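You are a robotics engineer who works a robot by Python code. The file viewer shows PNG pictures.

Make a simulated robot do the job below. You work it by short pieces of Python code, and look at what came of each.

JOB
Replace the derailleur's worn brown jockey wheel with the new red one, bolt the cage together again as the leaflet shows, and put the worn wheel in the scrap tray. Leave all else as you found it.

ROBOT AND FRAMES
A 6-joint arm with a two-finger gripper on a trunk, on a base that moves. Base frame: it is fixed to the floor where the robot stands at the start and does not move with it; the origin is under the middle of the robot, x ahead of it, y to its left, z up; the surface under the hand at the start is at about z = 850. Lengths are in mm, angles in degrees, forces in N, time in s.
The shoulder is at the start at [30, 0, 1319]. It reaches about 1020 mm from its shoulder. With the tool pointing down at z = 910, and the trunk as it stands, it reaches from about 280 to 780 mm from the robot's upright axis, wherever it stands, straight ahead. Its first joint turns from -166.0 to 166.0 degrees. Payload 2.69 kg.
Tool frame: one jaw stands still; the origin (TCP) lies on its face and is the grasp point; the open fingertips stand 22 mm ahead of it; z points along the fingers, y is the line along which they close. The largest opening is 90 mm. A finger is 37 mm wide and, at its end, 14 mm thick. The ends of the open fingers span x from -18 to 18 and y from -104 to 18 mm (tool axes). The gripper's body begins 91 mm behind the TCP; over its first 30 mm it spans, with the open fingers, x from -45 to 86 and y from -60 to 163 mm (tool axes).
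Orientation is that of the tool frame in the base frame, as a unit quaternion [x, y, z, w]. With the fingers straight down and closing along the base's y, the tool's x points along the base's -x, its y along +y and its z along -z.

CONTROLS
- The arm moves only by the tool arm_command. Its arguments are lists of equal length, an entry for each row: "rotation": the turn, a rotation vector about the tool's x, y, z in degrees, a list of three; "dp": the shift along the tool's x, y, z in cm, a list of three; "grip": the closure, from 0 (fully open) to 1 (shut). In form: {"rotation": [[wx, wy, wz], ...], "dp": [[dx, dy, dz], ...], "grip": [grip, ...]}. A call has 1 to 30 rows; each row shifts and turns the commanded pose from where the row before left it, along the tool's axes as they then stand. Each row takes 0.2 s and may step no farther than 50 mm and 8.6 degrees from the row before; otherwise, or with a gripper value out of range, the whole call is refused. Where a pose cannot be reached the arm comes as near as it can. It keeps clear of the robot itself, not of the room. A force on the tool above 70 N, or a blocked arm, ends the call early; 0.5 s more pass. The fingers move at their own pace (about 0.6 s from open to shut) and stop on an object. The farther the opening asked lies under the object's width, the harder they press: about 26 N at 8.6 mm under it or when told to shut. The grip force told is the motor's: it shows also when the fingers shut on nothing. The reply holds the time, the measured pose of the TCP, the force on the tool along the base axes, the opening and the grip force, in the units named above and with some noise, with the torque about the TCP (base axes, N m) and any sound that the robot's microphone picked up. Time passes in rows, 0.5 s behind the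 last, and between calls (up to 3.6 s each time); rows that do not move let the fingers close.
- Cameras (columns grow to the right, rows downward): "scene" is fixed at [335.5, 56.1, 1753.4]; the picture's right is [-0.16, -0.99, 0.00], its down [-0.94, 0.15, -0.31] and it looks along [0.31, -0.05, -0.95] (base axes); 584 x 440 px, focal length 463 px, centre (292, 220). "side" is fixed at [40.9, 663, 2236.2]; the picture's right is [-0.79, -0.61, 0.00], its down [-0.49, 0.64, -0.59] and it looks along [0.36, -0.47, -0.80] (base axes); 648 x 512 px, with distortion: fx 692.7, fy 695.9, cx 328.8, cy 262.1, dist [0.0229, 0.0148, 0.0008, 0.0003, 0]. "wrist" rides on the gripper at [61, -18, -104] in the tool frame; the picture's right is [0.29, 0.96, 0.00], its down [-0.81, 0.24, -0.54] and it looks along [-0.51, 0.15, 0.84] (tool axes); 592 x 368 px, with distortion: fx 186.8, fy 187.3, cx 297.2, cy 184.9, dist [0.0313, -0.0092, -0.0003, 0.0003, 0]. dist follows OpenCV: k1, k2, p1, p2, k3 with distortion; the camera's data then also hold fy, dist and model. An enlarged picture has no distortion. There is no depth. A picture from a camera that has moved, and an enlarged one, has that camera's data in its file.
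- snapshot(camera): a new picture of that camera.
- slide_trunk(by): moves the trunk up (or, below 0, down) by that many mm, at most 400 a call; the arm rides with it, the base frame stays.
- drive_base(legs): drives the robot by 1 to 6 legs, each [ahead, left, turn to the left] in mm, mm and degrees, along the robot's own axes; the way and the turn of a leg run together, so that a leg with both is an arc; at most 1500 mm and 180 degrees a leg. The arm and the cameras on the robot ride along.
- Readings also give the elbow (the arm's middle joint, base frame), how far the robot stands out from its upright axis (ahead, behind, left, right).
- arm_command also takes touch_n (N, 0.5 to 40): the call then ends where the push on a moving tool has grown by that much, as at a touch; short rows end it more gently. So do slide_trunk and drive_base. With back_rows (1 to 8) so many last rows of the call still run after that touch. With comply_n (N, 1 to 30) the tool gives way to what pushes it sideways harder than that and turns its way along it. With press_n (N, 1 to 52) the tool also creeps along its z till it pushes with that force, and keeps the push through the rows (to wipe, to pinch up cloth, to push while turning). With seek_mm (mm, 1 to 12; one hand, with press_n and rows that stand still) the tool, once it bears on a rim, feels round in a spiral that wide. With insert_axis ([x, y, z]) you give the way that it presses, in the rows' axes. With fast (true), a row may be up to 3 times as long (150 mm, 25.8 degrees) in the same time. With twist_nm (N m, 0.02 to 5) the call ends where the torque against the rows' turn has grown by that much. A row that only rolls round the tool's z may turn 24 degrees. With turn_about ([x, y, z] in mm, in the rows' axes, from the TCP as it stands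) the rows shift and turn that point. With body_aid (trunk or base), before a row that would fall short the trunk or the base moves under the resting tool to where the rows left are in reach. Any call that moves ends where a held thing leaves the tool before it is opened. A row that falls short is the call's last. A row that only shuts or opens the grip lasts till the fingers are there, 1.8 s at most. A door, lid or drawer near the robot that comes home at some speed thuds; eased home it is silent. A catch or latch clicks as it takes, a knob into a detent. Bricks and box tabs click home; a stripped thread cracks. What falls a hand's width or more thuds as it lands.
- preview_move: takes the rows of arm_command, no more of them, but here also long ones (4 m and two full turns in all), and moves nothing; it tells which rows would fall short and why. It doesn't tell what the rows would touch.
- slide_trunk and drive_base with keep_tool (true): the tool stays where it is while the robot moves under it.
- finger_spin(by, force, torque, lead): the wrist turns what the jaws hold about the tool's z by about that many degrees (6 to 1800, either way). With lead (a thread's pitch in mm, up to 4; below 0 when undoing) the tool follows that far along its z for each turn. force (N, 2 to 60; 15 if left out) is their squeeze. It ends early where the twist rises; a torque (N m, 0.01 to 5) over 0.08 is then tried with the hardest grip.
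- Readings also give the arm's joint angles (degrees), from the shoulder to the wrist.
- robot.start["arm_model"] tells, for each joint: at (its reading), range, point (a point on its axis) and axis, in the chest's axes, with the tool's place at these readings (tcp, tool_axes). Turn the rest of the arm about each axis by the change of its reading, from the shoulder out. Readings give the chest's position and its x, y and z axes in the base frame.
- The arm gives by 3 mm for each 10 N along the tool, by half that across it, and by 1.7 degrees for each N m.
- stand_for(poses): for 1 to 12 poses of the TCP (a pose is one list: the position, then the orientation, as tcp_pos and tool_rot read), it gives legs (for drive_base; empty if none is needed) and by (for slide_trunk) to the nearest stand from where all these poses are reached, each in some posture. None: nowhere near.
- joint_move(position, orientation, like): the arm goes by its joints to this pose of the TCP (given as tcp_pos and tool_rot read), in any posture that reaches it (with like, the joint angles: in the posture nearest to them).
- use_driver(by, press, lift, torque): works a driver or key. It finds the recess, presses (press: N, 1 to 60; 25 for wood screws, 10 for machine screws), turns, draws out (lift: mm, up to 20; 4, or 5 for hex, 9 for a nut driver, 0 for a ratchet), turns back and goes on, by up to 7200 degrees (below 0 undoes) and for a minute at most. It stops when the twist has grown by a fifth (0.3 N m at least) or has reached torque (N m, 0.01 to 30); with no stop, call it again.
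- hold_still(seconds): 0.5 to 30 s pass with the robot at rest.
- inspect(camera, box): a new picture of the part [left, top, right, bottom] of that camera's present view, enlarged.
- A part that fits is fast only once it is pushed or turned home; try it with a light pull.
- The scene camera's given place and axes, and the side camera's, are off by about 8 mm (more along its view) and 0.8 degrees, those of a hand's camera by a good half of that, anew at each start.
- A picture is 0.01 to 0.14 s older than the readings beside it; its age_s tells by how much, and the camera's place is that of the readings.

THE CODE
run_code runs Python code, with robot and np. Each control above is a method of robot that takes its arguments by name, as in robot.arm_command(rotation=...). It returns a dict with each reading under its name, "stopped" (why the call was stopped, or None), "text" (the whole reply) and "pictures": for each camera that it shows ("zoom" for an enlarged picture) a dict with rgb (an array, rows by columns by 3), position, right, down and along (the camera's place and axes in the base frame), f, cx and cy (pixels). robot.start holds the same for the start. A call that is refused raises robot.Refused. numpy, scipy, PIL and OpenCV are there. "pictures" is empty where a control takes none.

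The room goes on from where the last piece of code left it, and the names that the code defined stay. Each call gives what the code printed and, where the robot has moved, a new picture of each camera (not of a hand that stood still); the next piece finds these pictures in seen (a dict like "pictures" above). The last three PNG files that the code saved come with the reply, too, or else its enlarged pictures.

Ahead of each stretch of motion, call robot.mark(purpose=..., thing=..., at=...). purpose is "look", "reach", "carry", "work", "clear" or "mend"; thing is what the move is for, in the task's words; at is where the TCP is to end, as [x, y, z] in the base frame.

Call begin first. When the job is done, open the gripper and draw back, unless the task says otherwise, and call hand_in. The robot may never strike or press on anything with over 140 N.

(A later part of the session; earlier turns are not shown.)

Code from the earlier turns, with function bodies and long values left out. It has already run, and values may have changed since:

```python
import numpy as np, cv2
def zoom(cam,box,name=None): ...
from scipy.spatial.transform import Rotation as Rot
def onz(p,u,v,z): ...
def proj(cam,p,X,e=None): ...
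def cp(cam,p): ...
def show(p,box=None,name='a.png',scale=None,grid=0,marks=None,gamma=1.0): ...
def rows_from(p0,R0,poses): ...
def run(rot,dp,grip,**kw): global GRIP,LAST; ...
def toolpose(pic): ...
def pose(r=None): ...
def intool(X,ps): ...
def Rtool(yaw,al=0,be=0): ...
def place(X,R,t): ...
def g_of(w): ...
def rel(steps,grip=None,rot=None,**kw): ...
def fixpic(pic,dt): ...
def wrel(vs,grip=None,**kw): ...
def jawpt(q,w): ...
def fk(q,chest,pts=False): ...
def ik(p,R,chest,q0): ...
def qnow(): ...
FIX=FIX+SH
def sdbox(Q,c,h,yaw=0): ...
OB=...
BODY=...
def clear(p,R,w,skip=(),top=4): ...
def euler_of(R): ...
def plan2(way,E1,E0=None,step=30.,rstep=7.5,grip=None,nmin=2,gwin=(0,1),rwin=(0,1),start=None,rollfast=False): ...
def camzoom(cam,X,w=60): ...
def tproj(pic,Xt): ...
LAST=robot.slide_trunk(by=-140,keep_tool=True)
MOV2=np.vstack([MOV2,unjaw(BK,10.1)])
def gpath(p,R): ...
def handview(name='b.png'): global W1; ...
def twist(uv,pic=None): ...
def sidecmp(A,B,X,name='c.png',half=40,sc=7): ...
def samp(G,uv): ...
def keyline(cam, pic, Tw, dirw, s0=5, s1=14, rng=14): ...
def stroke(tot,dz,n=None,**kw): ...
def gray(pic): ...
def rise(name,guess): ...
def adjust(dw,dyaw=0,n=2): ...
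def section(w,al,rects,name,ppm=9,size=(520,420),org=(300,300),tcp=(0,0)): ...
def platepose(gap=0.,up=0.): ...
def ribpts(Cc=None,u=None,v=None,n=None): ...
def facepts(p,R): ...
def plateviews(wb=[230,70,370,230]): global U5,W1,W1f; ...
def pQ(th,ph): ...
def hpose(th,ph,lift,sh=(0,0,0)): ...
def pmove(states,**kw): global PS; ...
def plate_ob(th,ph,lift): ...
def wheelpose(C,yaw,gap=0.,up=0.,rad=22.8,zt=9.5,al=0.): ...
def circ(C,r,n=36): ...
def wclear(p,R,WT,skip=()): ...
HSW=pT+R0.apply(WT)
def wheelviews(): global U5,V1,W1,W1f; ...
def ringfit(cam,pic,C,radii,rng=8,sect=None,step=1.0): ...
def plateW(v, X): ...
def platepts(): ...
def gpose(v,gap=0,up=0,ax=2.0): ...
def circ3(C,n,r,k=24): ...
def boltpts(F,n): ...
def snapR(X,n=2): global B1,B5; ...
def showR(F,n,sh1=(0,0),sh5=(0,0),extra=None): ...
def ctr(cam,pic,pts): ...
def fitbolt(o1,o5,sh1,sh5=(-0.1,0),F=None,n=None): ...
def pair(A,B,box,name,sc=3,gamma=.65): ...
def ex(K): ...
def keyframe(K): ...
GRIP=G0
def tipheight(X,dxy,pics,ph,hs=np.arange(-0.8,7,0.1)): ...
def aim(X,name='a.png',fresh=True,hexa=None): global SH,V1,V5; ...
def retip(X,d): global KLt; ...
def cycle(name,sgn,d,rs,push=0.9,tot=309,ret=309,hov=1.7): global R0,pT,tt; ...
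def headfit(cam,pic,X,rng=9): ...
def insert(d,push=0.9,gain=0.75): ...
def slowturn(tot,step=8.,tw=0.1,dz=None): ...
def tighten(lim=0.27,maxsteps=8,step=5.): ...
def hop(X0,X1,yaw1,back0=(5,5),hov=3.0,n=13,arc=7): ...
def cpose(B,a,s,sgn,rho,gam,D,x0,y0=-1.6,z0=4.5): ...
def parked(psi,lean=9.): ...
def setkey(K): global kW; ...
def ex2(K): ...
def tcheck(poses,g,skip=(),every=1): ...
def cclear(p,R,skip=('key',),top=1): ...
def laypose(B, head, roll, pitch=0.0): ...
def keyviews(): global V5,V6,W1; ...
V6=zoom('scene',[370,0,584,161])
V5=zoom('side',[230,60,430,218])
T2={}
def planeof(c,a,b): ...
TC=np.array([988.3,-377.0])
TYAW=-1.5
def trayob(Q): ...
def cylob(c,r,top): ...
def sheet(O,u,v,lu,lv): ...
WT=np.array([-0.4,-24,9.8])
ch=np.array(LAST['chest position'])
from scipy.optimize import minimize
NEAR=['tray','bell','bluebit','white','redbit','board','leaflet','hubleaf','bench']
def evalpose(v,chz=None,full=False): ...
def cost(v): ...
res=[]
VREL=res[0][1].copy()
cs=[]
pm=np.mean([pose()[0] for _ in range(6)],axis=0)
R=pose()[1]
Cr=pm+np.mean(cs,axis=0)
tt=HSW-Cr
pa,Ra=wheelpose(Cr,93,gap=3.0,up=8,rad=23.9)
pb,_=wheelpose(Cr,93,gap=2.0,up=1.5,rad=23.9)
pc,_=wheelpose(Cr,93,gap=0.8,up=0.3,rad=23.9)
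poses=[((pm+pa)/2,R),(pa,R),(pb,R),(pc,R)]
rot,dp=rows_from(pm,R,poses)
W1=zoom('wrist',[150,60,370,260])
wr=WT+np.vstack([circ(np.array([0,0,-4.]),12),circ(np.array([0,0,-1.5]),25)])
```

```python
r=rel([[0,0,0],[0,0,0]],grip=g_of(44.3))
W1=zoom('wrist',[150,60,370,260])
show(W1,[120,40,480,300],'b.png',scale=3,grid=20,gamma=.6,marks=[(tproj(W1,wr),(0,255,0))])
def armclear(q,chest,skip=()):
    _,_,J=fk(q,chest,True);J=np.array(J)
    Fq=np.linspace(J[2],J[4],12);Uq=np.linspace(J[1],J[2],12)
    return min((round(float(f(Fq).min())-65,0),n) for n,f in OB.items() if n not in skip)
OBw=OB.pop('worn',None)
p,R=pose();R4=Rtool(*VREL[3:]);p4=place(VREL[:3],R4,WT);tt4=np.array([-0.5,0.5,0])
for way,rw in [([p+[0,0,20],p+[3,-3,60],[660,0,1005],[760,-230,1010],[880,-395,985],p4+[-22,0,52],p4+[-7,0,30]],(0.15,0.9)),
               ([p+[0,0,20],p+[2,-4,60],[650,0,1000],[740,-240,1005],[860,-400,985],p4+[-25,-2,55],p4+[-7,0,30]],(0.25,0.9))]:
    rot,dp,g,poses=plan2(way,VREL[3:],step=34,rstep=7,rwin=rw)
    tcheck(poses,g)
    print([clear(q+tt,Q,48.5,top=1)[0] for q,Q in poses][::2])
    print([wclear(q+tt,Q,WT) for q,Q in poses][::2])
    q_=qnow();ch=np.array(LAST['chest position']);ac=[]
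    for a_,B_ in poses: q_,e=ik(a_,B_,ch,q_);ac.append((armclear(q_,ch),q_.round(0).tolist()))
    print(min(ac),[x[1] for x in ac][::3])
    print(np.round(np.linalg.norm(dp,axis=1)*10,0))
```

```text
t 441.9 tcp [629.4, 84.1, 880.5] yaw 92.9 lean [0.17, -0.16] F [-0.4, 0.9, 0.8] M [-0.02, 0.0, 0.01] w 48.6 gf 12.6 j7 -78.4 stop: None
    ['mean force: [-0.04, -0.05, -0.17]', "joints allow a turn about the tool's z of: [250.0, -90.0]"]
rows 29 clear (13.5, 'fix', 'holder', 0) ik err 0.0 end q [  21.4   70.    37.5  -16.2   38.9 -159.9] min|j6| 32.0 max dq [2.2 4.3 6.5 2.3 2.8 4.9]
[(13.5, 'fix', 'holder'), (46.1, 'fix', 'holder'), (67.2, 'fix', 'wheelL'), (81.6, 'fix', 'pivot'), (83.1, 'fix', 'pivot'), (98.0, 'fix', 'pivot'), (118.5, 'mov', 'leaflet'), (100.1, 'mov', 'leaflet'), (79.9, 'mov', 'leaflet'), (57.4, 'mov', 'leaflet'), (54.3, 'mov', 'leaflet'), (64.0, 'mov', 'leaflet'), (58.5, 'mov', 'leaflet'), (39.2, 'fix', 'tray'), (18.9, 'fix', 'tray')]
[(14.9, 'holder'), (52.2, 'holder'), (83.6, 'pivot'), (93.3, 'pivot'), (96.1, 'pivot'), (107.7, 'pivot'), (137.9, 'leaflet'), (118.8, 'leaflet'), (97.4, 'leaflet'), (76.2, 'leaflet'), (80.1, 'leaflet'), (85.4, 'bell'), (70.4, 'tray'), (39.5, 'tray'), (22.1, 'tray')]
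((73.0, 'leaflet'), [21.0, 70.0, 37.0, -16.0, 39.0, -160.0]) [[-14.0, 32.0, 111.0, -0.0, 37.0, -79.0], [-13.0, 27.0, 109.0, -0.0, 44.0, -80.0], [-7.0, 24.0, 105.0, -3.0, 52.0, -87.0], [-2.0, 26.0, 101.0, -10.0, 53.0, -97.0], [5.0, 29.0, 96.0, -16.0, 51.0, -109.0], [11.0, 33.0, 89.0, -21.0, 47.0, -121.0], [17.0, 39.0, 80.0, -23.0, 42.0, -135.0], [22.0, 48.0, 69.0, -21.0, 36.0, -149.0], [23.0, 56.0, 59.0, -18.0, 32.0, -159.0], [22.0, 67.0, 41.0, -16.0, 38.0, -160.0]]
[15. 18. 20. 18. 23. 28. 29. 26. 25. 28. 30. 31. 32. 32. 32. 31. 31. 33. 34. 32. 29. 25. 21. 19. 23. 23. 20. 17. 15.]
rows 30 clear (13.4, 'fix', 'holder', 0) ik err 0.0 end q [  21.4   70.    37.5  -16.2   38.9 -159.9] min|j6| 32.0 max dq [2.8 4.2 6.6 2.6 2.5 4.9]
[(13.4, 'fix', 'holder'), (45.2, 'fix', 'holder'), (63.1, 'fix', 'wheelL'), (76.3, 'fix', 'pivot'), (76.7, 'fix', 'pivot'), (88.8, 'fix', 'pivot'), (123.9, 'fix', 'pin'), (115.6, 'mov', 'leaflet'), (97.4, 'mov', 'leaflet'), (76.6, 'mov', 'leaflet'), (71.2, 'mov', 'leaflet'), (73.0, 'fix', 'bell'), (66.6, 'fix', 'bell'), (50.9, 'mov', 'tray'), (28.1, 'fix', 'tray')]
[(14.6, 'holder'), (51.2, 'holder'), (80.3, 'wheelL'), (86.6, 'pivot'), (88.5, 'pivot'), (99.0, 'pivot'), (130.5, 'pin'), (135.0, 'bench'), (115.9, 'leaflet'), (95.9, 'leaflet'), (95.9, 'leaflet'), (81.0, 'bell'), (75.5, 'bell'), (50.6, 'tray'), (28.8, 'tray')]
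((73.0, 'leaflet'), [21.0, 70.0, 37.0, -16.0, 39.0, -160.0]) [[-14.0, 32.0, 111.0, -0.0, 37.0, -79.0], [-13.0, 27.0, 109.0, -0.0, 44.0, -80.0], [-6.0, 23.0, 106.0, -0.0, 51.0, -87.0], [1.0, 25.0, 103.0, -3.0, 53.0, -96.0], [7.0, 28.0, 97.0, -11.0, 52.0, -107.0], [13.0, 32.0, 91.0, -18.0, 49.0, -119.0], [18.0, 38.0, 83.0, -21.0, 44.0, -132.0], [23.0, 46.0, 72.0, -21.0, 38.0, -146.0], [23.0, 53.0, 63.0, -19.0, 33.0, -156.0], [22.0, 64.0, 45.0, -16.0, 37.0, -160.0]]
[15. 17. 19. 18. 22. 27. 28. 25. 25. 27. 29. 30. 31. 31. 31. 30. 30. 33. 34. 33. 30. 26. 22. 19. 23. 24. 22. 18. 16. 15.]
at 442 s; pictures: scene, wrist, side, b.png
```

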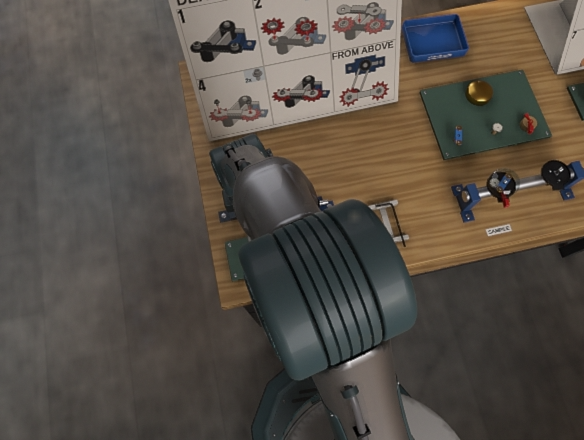

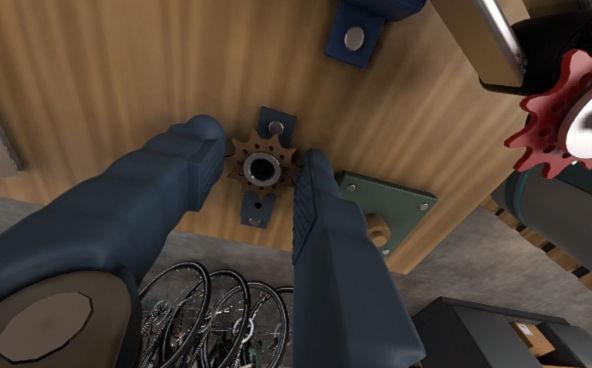

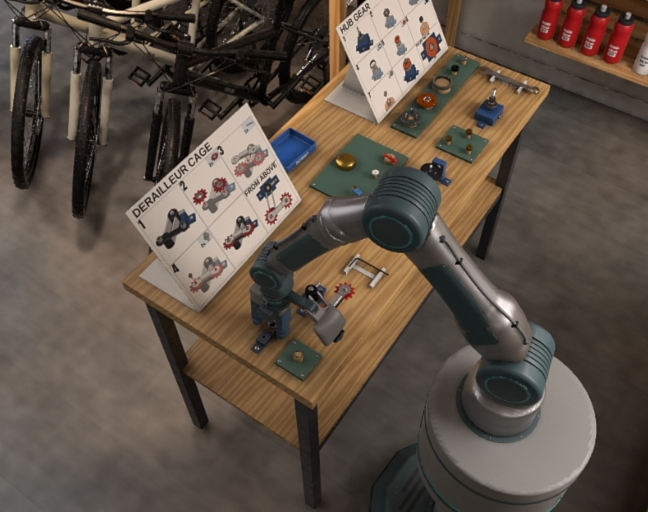

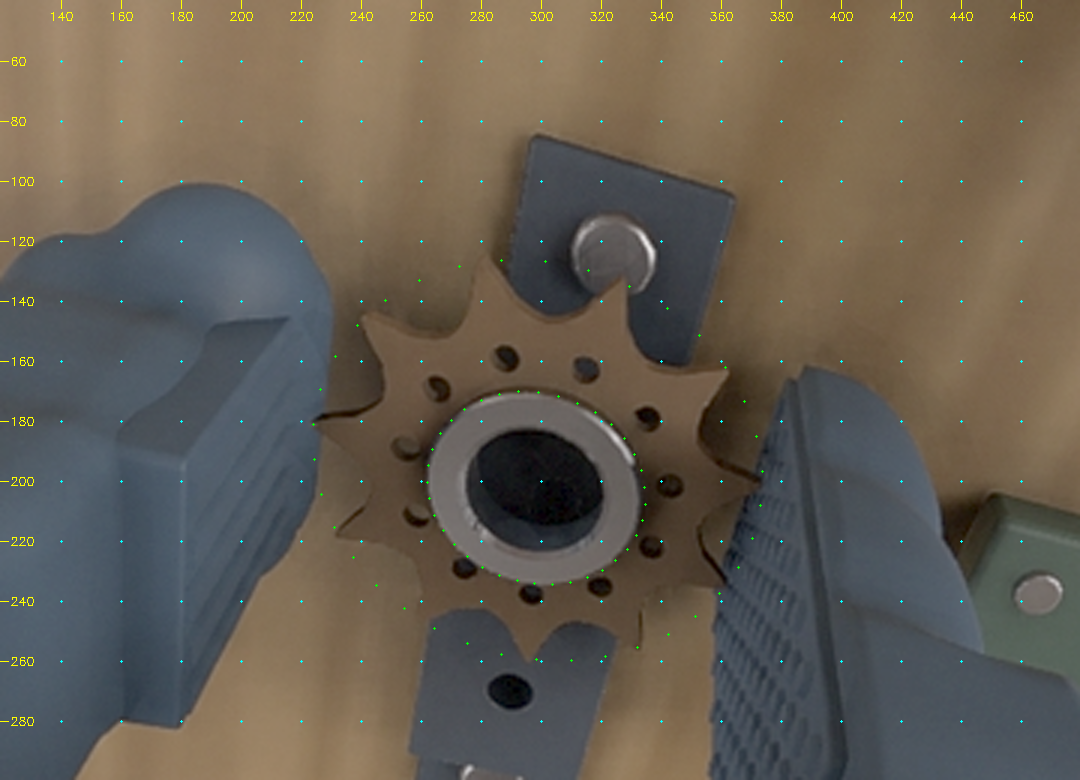

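```python
pv=robot.preview_move(rotation=rot,dp=dp,grip=g);print(pv['text'][:300])
print(min(min((o for o in clear(q+tt,Q,48.5,top=120) if o[1]=='body')) for q,Q in poses))
if 'every row is in reach' in pv['text']:
    robot.mark(purpose='carry',thing='worn brown jockey wheel to the scrap tray',at=p4.tolist())
    r=run(rot,dp,g);print(r['joint angles'],r['chest position'])
    def trayviews():
        global W1,V5,V6
        ps=pose();Wp=ps[0]+tt+ps[1].apply(wr)
        rim=np.r_[TC,877]+Rot.from_euler('z',TYAW,degrees=True).apply(np.vstack([np.linspace([sx*49,sy*62.5,0],[sx2*49,sy2*62.5,0],12) for sx,sy,sx2,sy2 in ((1,1,1,-1),(1,-1,-1,-1),(-1,-1,-1,1),(-1,1,1,1))]))
        W1=zoom('wrist',[110,20,450,300])
        show(W1,None,'b.png',scale=2,grid=20,gamma=.6,marks=[(tproj(W1,wr),(0,255,0)),(proj('wrist',fixpic(W1,tt),rim),(255,0,0))])
        V5=zoom('side',[250,90,380,193])
        show(V5,None,'a.png',scale=2,grid=20,gamma=.7,marks=[(proj('side',V5,Wp),(0,255,0)),(proj('side',V5,rim),(255,0,0))])
        print((ps[0]+tt+ps[1].apply(WT)).round(1),euler_of(ps[1]))
    trayviews()
```

```text
every row is in reach
(33.8, 'body', 'leaflet')
t 449.1 tcp [957.9, -405.3, 918.1] yaw 146.6 lean [26.35, -21.07] F [0.2, -0.5, -0.3] M [0.04, 0.0, 0.0] w 48.6 gf 12.4 j7 -158.4 stop: None
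    ["joints allow a turn about the tool's z of: [330.0, -10.0]"]
[21.3, 67.2, 0.0, 42.3, -17.2, 36.6, -158.4] [115.2, -41.4, 1081.0]
[ 975.9 -386.9  908.7] [146.6   4.   36.1]
at 449 s; pictures: scene, wrist, side, b.png, a.png
```

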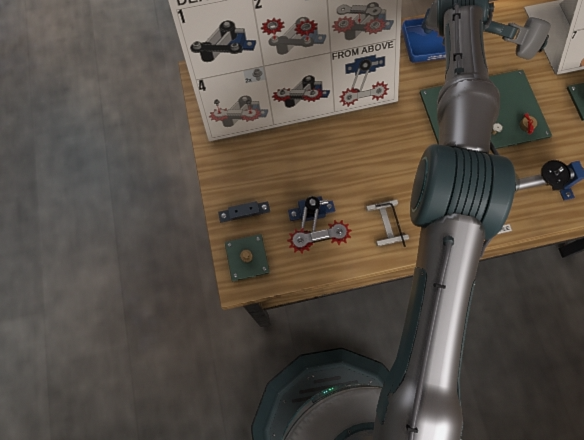

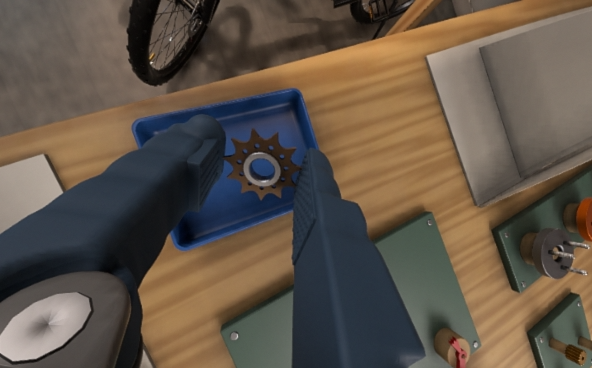

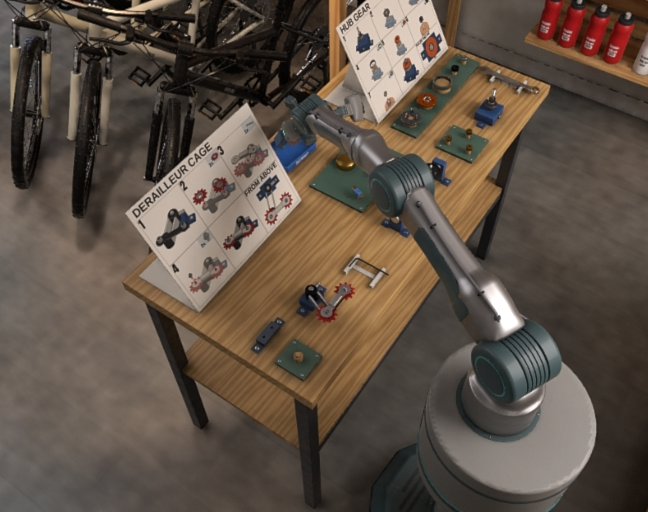

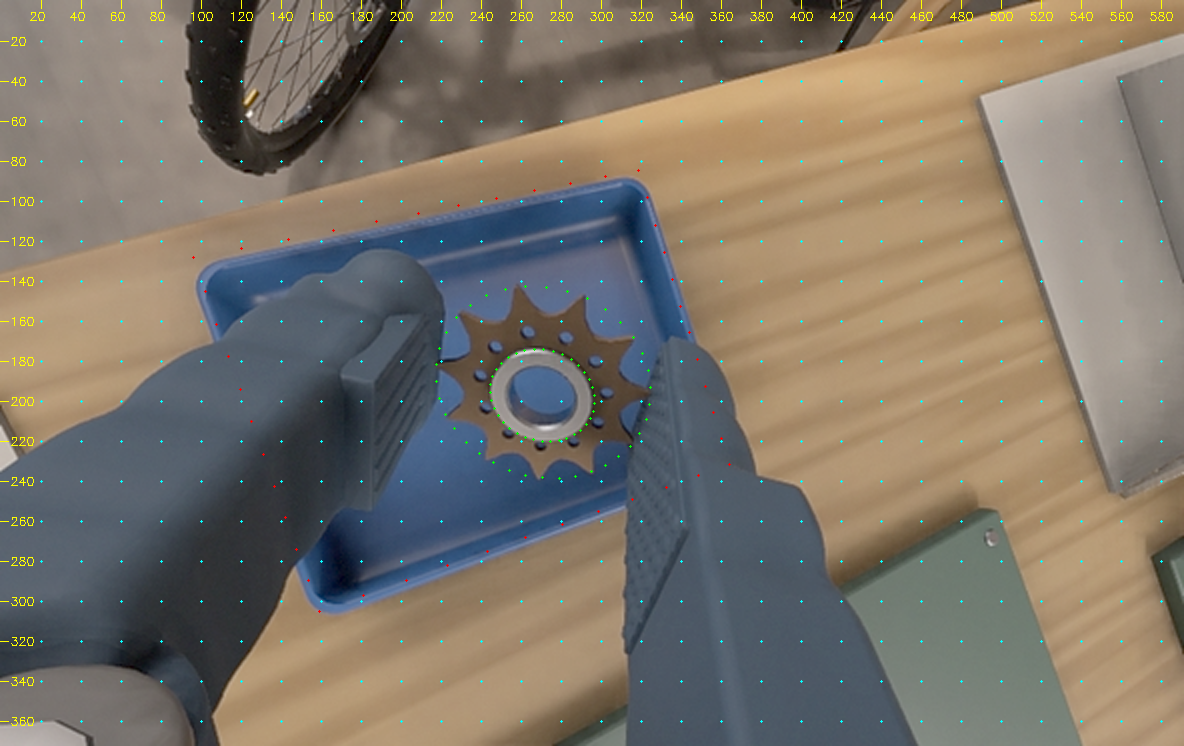

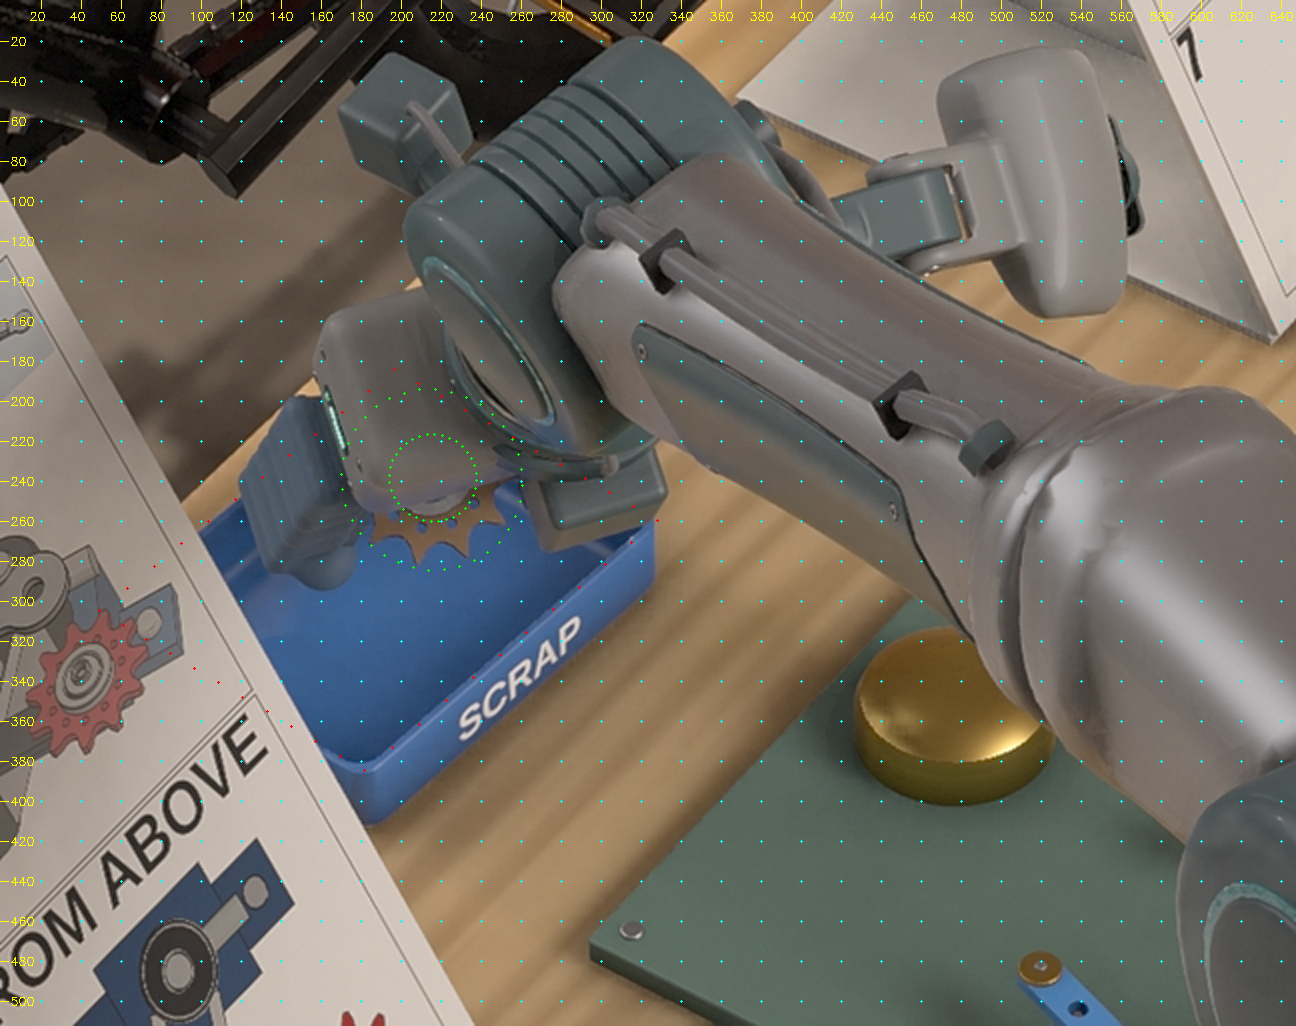

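```python
pm=np.mean([pose()[0] for _ in range(5)],axis=0);R=pose()[1]
p5=place([984,-386.5,878.5],R,WT)-tt;d=p5-pm;print(d)
for f in (0.33,0.66,1): print(clear(pm+d*f+tt,R,58,top=5),wclear(pm+d*f+tt,R,WT))
robot.mark(purpose='carry',thing='worn brown jockey wheel into the scrap tray',at=p5.tolist())
r=wrel([d*[.45,.4,.3],d*[.35,.3,.3],d*[.2,.2,.25],d*[0,.1,.15]],touch_n=3)
trayviews()
```

```text
[  8.1   0.4 -30.2]
[(12.0, 'fix', 'tray'), (19.5, 'mov', 'tray'), (30.4, 'fix', 'bench'), (30.8, 'body', 'leaflet'), (31.2, 'mov', 'bench')] (17.9, 'tray')
[(9.5, 'fix', 'tray'), (13.2, 'mov', 'tray'), (20.4, 'fix', 'bench'), (21.2, 'mov', 'bench'), (28.2, 'body', 'leaflet')] (17.3, 'tray')
[(6.3, 'fix', 'tray'), (7.7, 'mov', 'tray'), (10.2, 'fix', 'bench'), (11.0, 'mov', 'bench'), (27.1, 'body', 'leaflet')] (7.0, 'tray')
t 450.7 tcp [967.6, -404.5, 887.2] yaw 146.6 lean [26.35, -21.07] F [0.1, 0.3, 0.3] M [0.04, 0.03, -0.03] w 48.6 gf 12.2 j7 -158.1 stop: None
    ["joints allow a turn about the tool's z of: [330.0, -10.0]"]
[ 985.1 -386.7  878.1] [146.6   3.9  36.1]
at 451 s; pictures: scene, wrist, side, b.png, a.png
```

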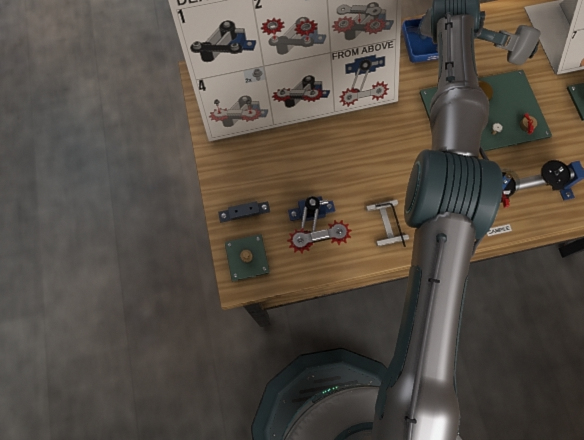

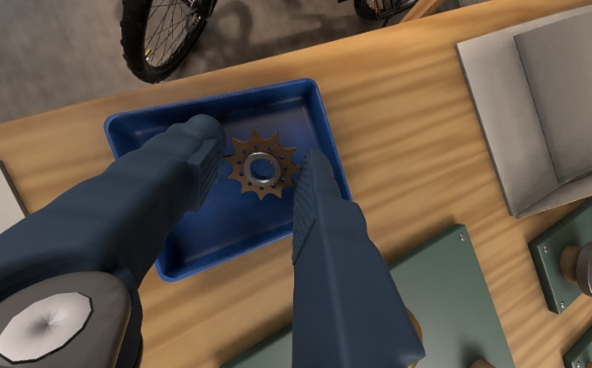

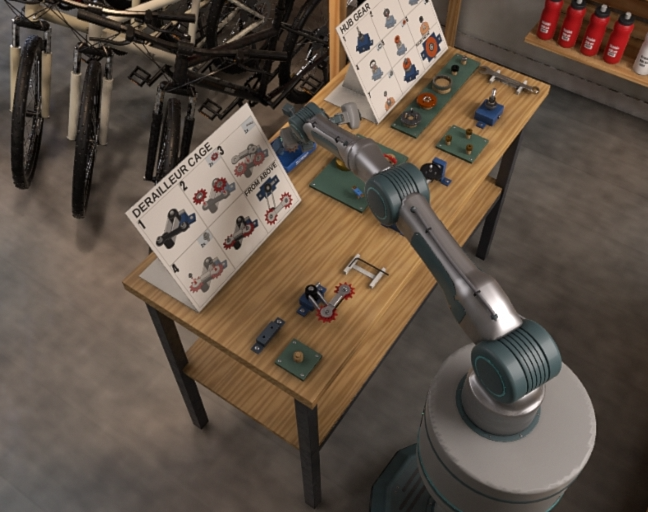

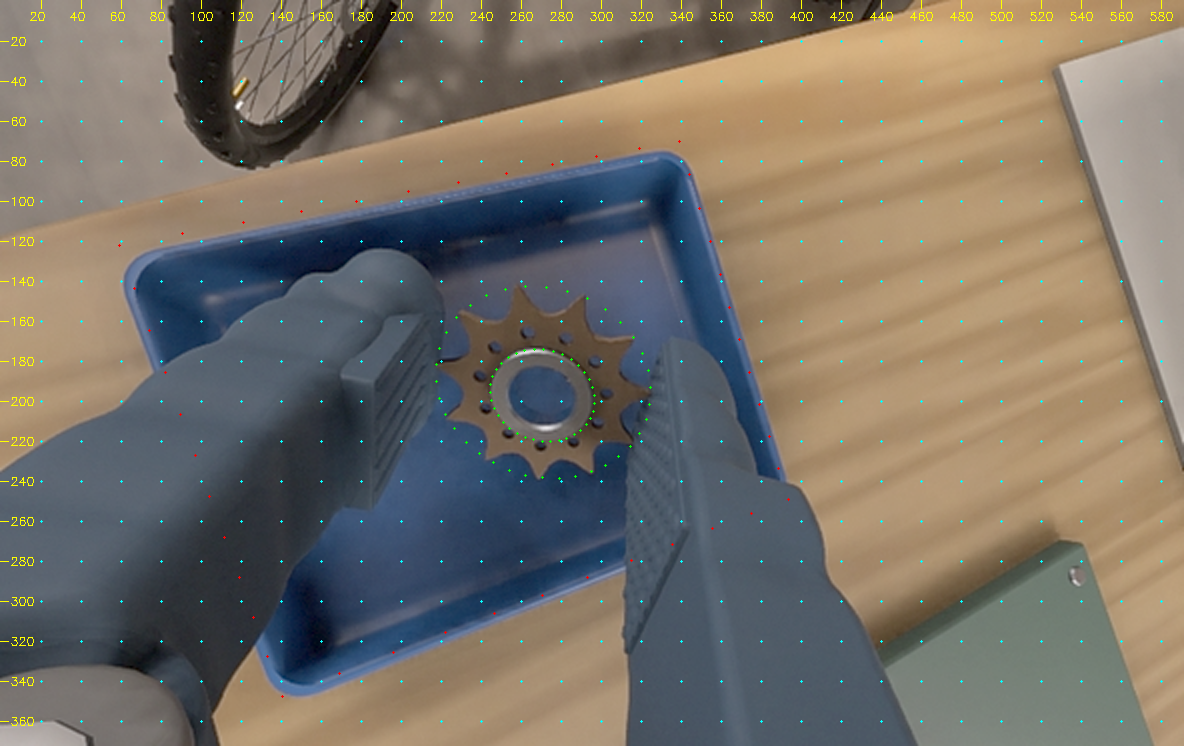

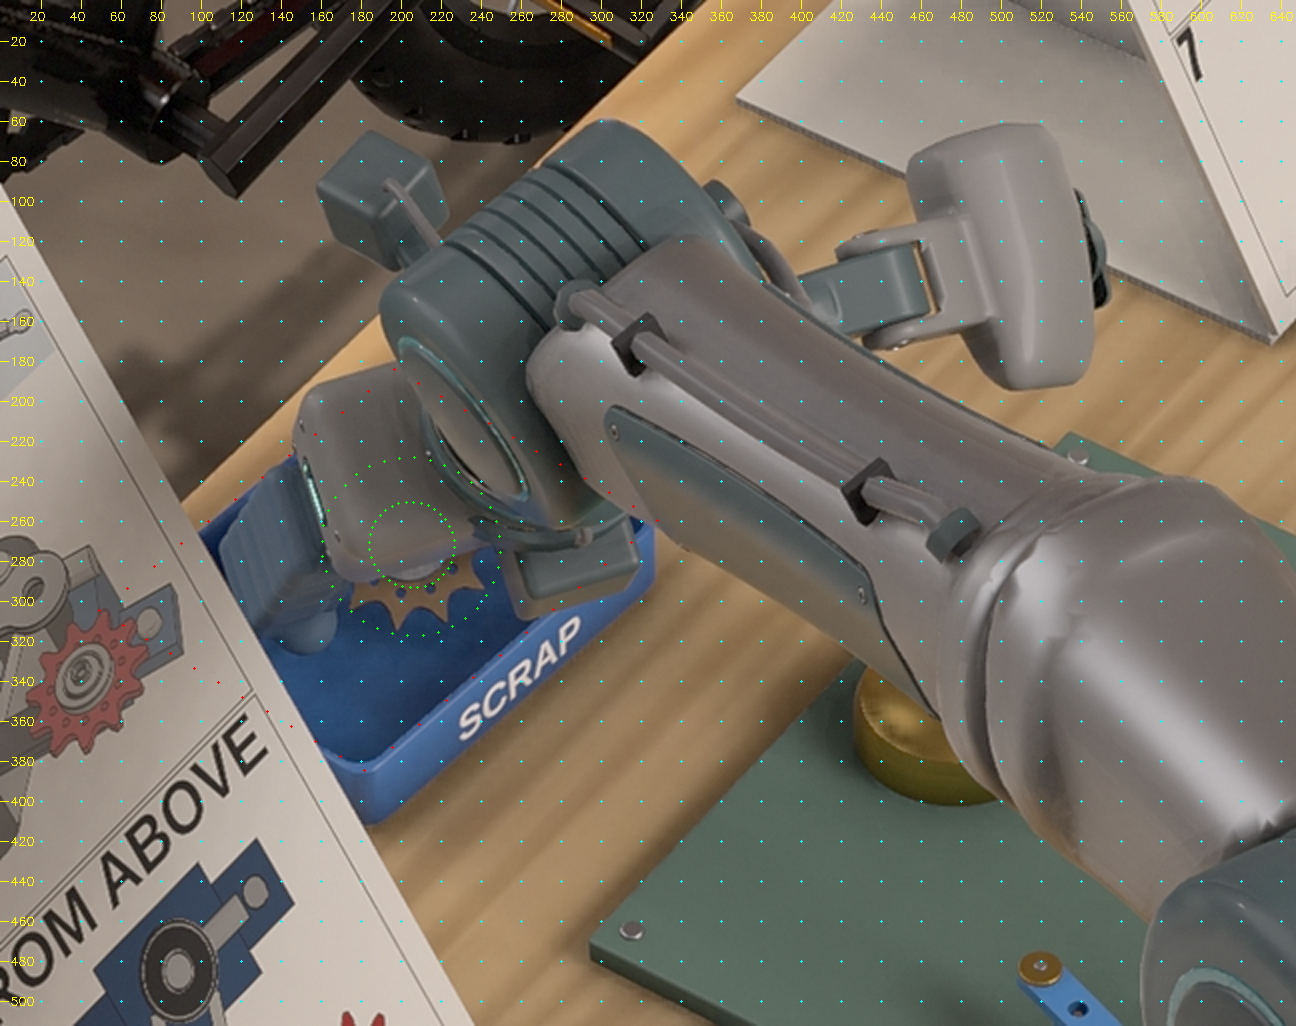

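```python
p,R=pose()
robot.mark(purpose='clear',thing='worn brown jockey wheel in the scrap tray',at=p.tolist())
r=rel([[0,0,0]],grip=g_of(58))
trayviews()
p,R=pose();bk=-R.apply([0,0,1.])
way=[p+bk*12+[0,0,8],p+bk*35+[0,0,28],np.array([870,-410,1000.]),np.array([760,-390,1040.])]
rot,dp,g,poses=plan2(way,[135,-3,20],step=34,rstep=7,rwin=(0.25,1),grip=0.0,gwin=(0.3,0.85))
tcheck(poses,g)
print([clear(q+tt,Q,90*(1-gg),top=1)[0] for (q,Q),gg in zip(poses,g)])
```

```text
t 451.5 tcp [967.7, -404.4, 887.1] yaw 146.5 lean [26.34, -21.12] F [-0.5, -0.2, 0.2] M [0.0, -0.01, 0.01] w 57.6 gf 0.1 j7 -158.3 stop: None
    ['mean force: [0.14, 0.39, -0.36]', "joints allow a turn about the tool's z of: [330.0, -10.0]"]
[ 985.1 -386.6  878.1] [146.6   3.8  35.9]
rows 11 clear (10.3, 'fix', 'tray', 0) ik err 0.0 end q [  28.6   36.5   78.6   -4.    45.1 -160.8] min|j6| 37.0 max dq [1.5 4.1 5.  2.2 1.7 0.9]
[(10.3, 'fix', 'tray'), (24.1, 'fix', 'tray'), (32.2, 'body', 'leaflet'), (48.0, 'mov', 'leaflet'), (59.6, 'mov', 'leaflet'), (63.9, 'mov', 'leaflet'), (68.9, 'mov', 'leaflet'), (80.7, 'mov', 'leaflet'), (94.9, 'mov', 'leaflet'), (110.5, 'mov', 'leaflet'), (117.7, 'fix', 'sample')]
at 452 s; pictures: scene, wrist, side, b.png, a.png
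```

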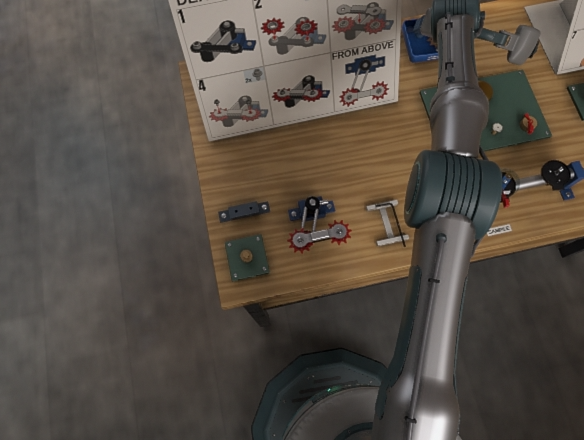

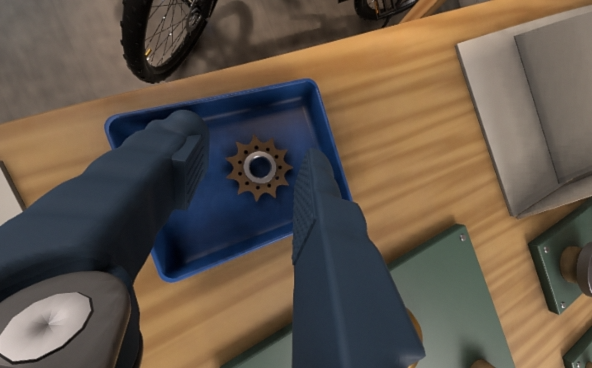

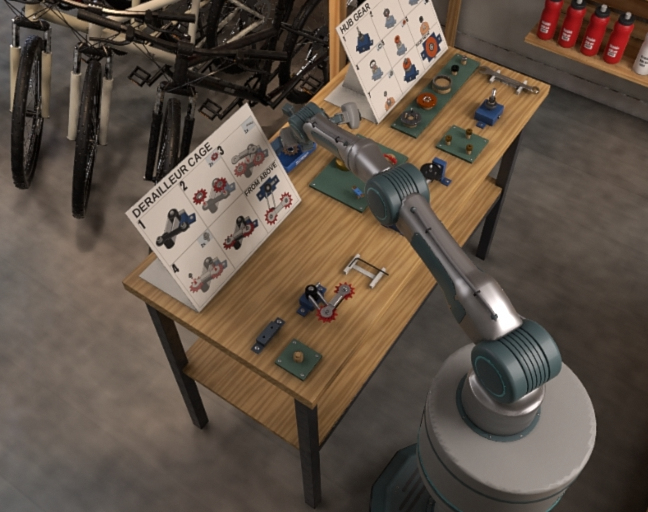

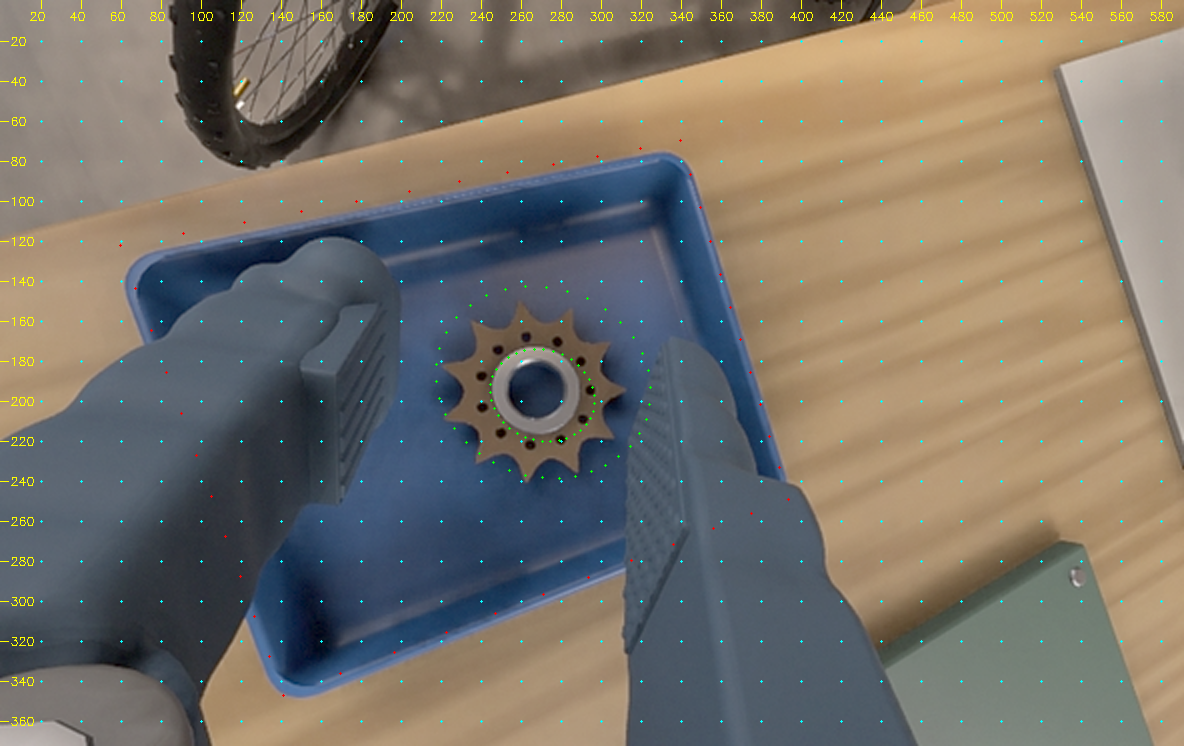

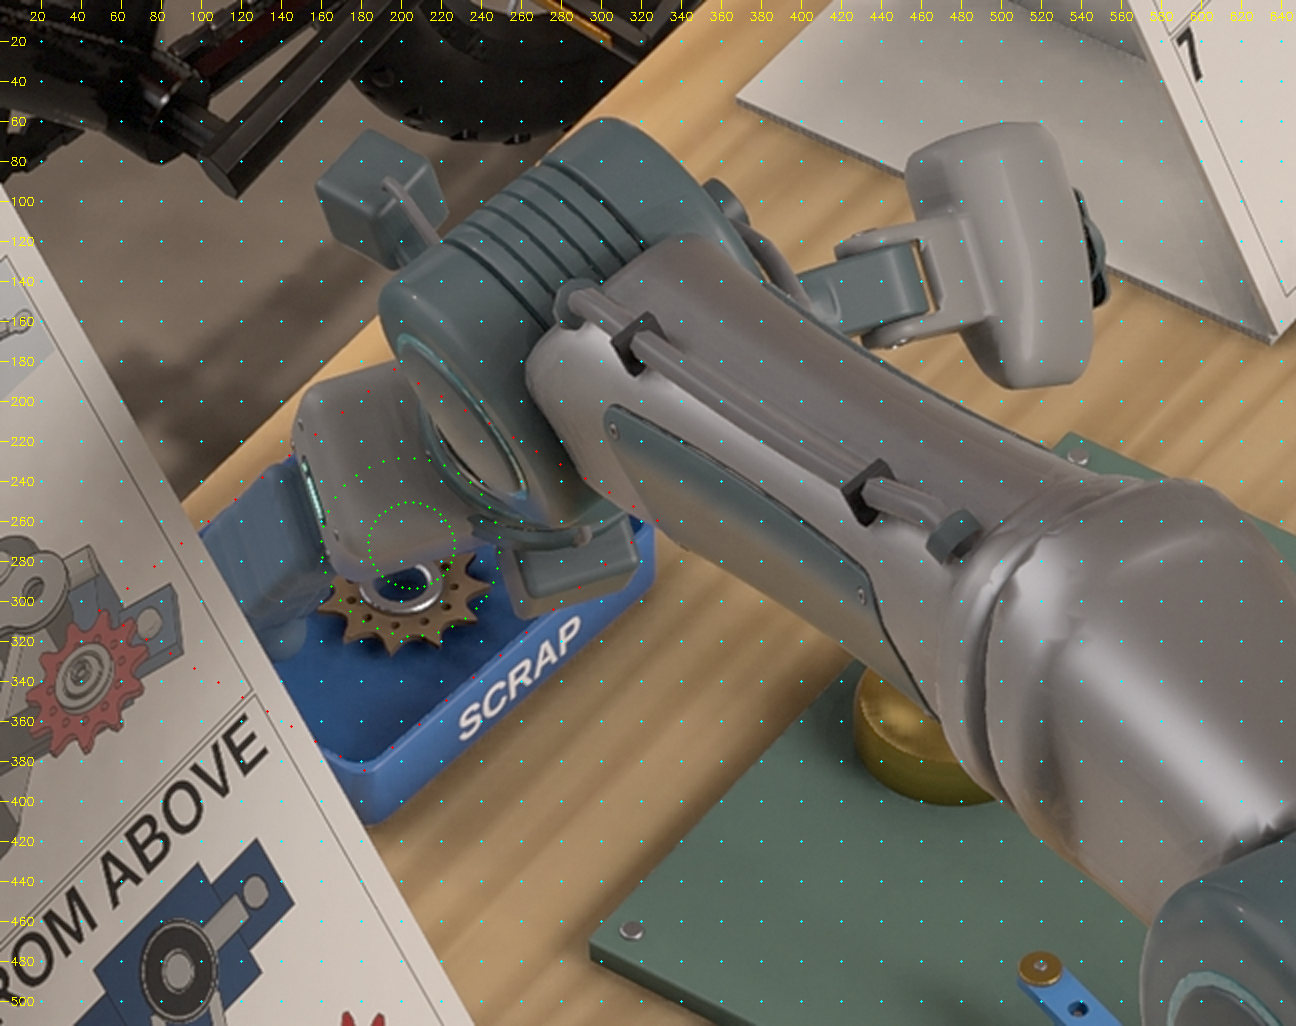

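```python
robot.mark(purpose='clear',thing='scrap tray and bench',at=[760,-390,1040])
r=run(rot,dp,g)
A=camzoom('side',np.array([585,-30,900.]),80);show(A,None,'a.png',scale=2,gamma=.8)
B=zoom('scene',[205,150,425,316]);show(B,None,'b.png',scale=2,gamma=.8)
C_=zoom('scene',[165,0,415,188]);show(C_,None,'c.png',scale=2,gamma=.9)
```

```text
t 454.2 tcp [758.2, -389.6, 1038.7] yaw 135.2 lean [15.7, -12.18] F [-0.6, 0.4, 0.7] M [0.0, 0.02, -0.02] w 89.7 gf 0.0 j7 -160.4 stop: None
    ["joints allow a turn about the tool's z of: [330.0, -10.0]"]
at 454 s; pictures: scene, wrist, side, a.png, b.png, c.png
```

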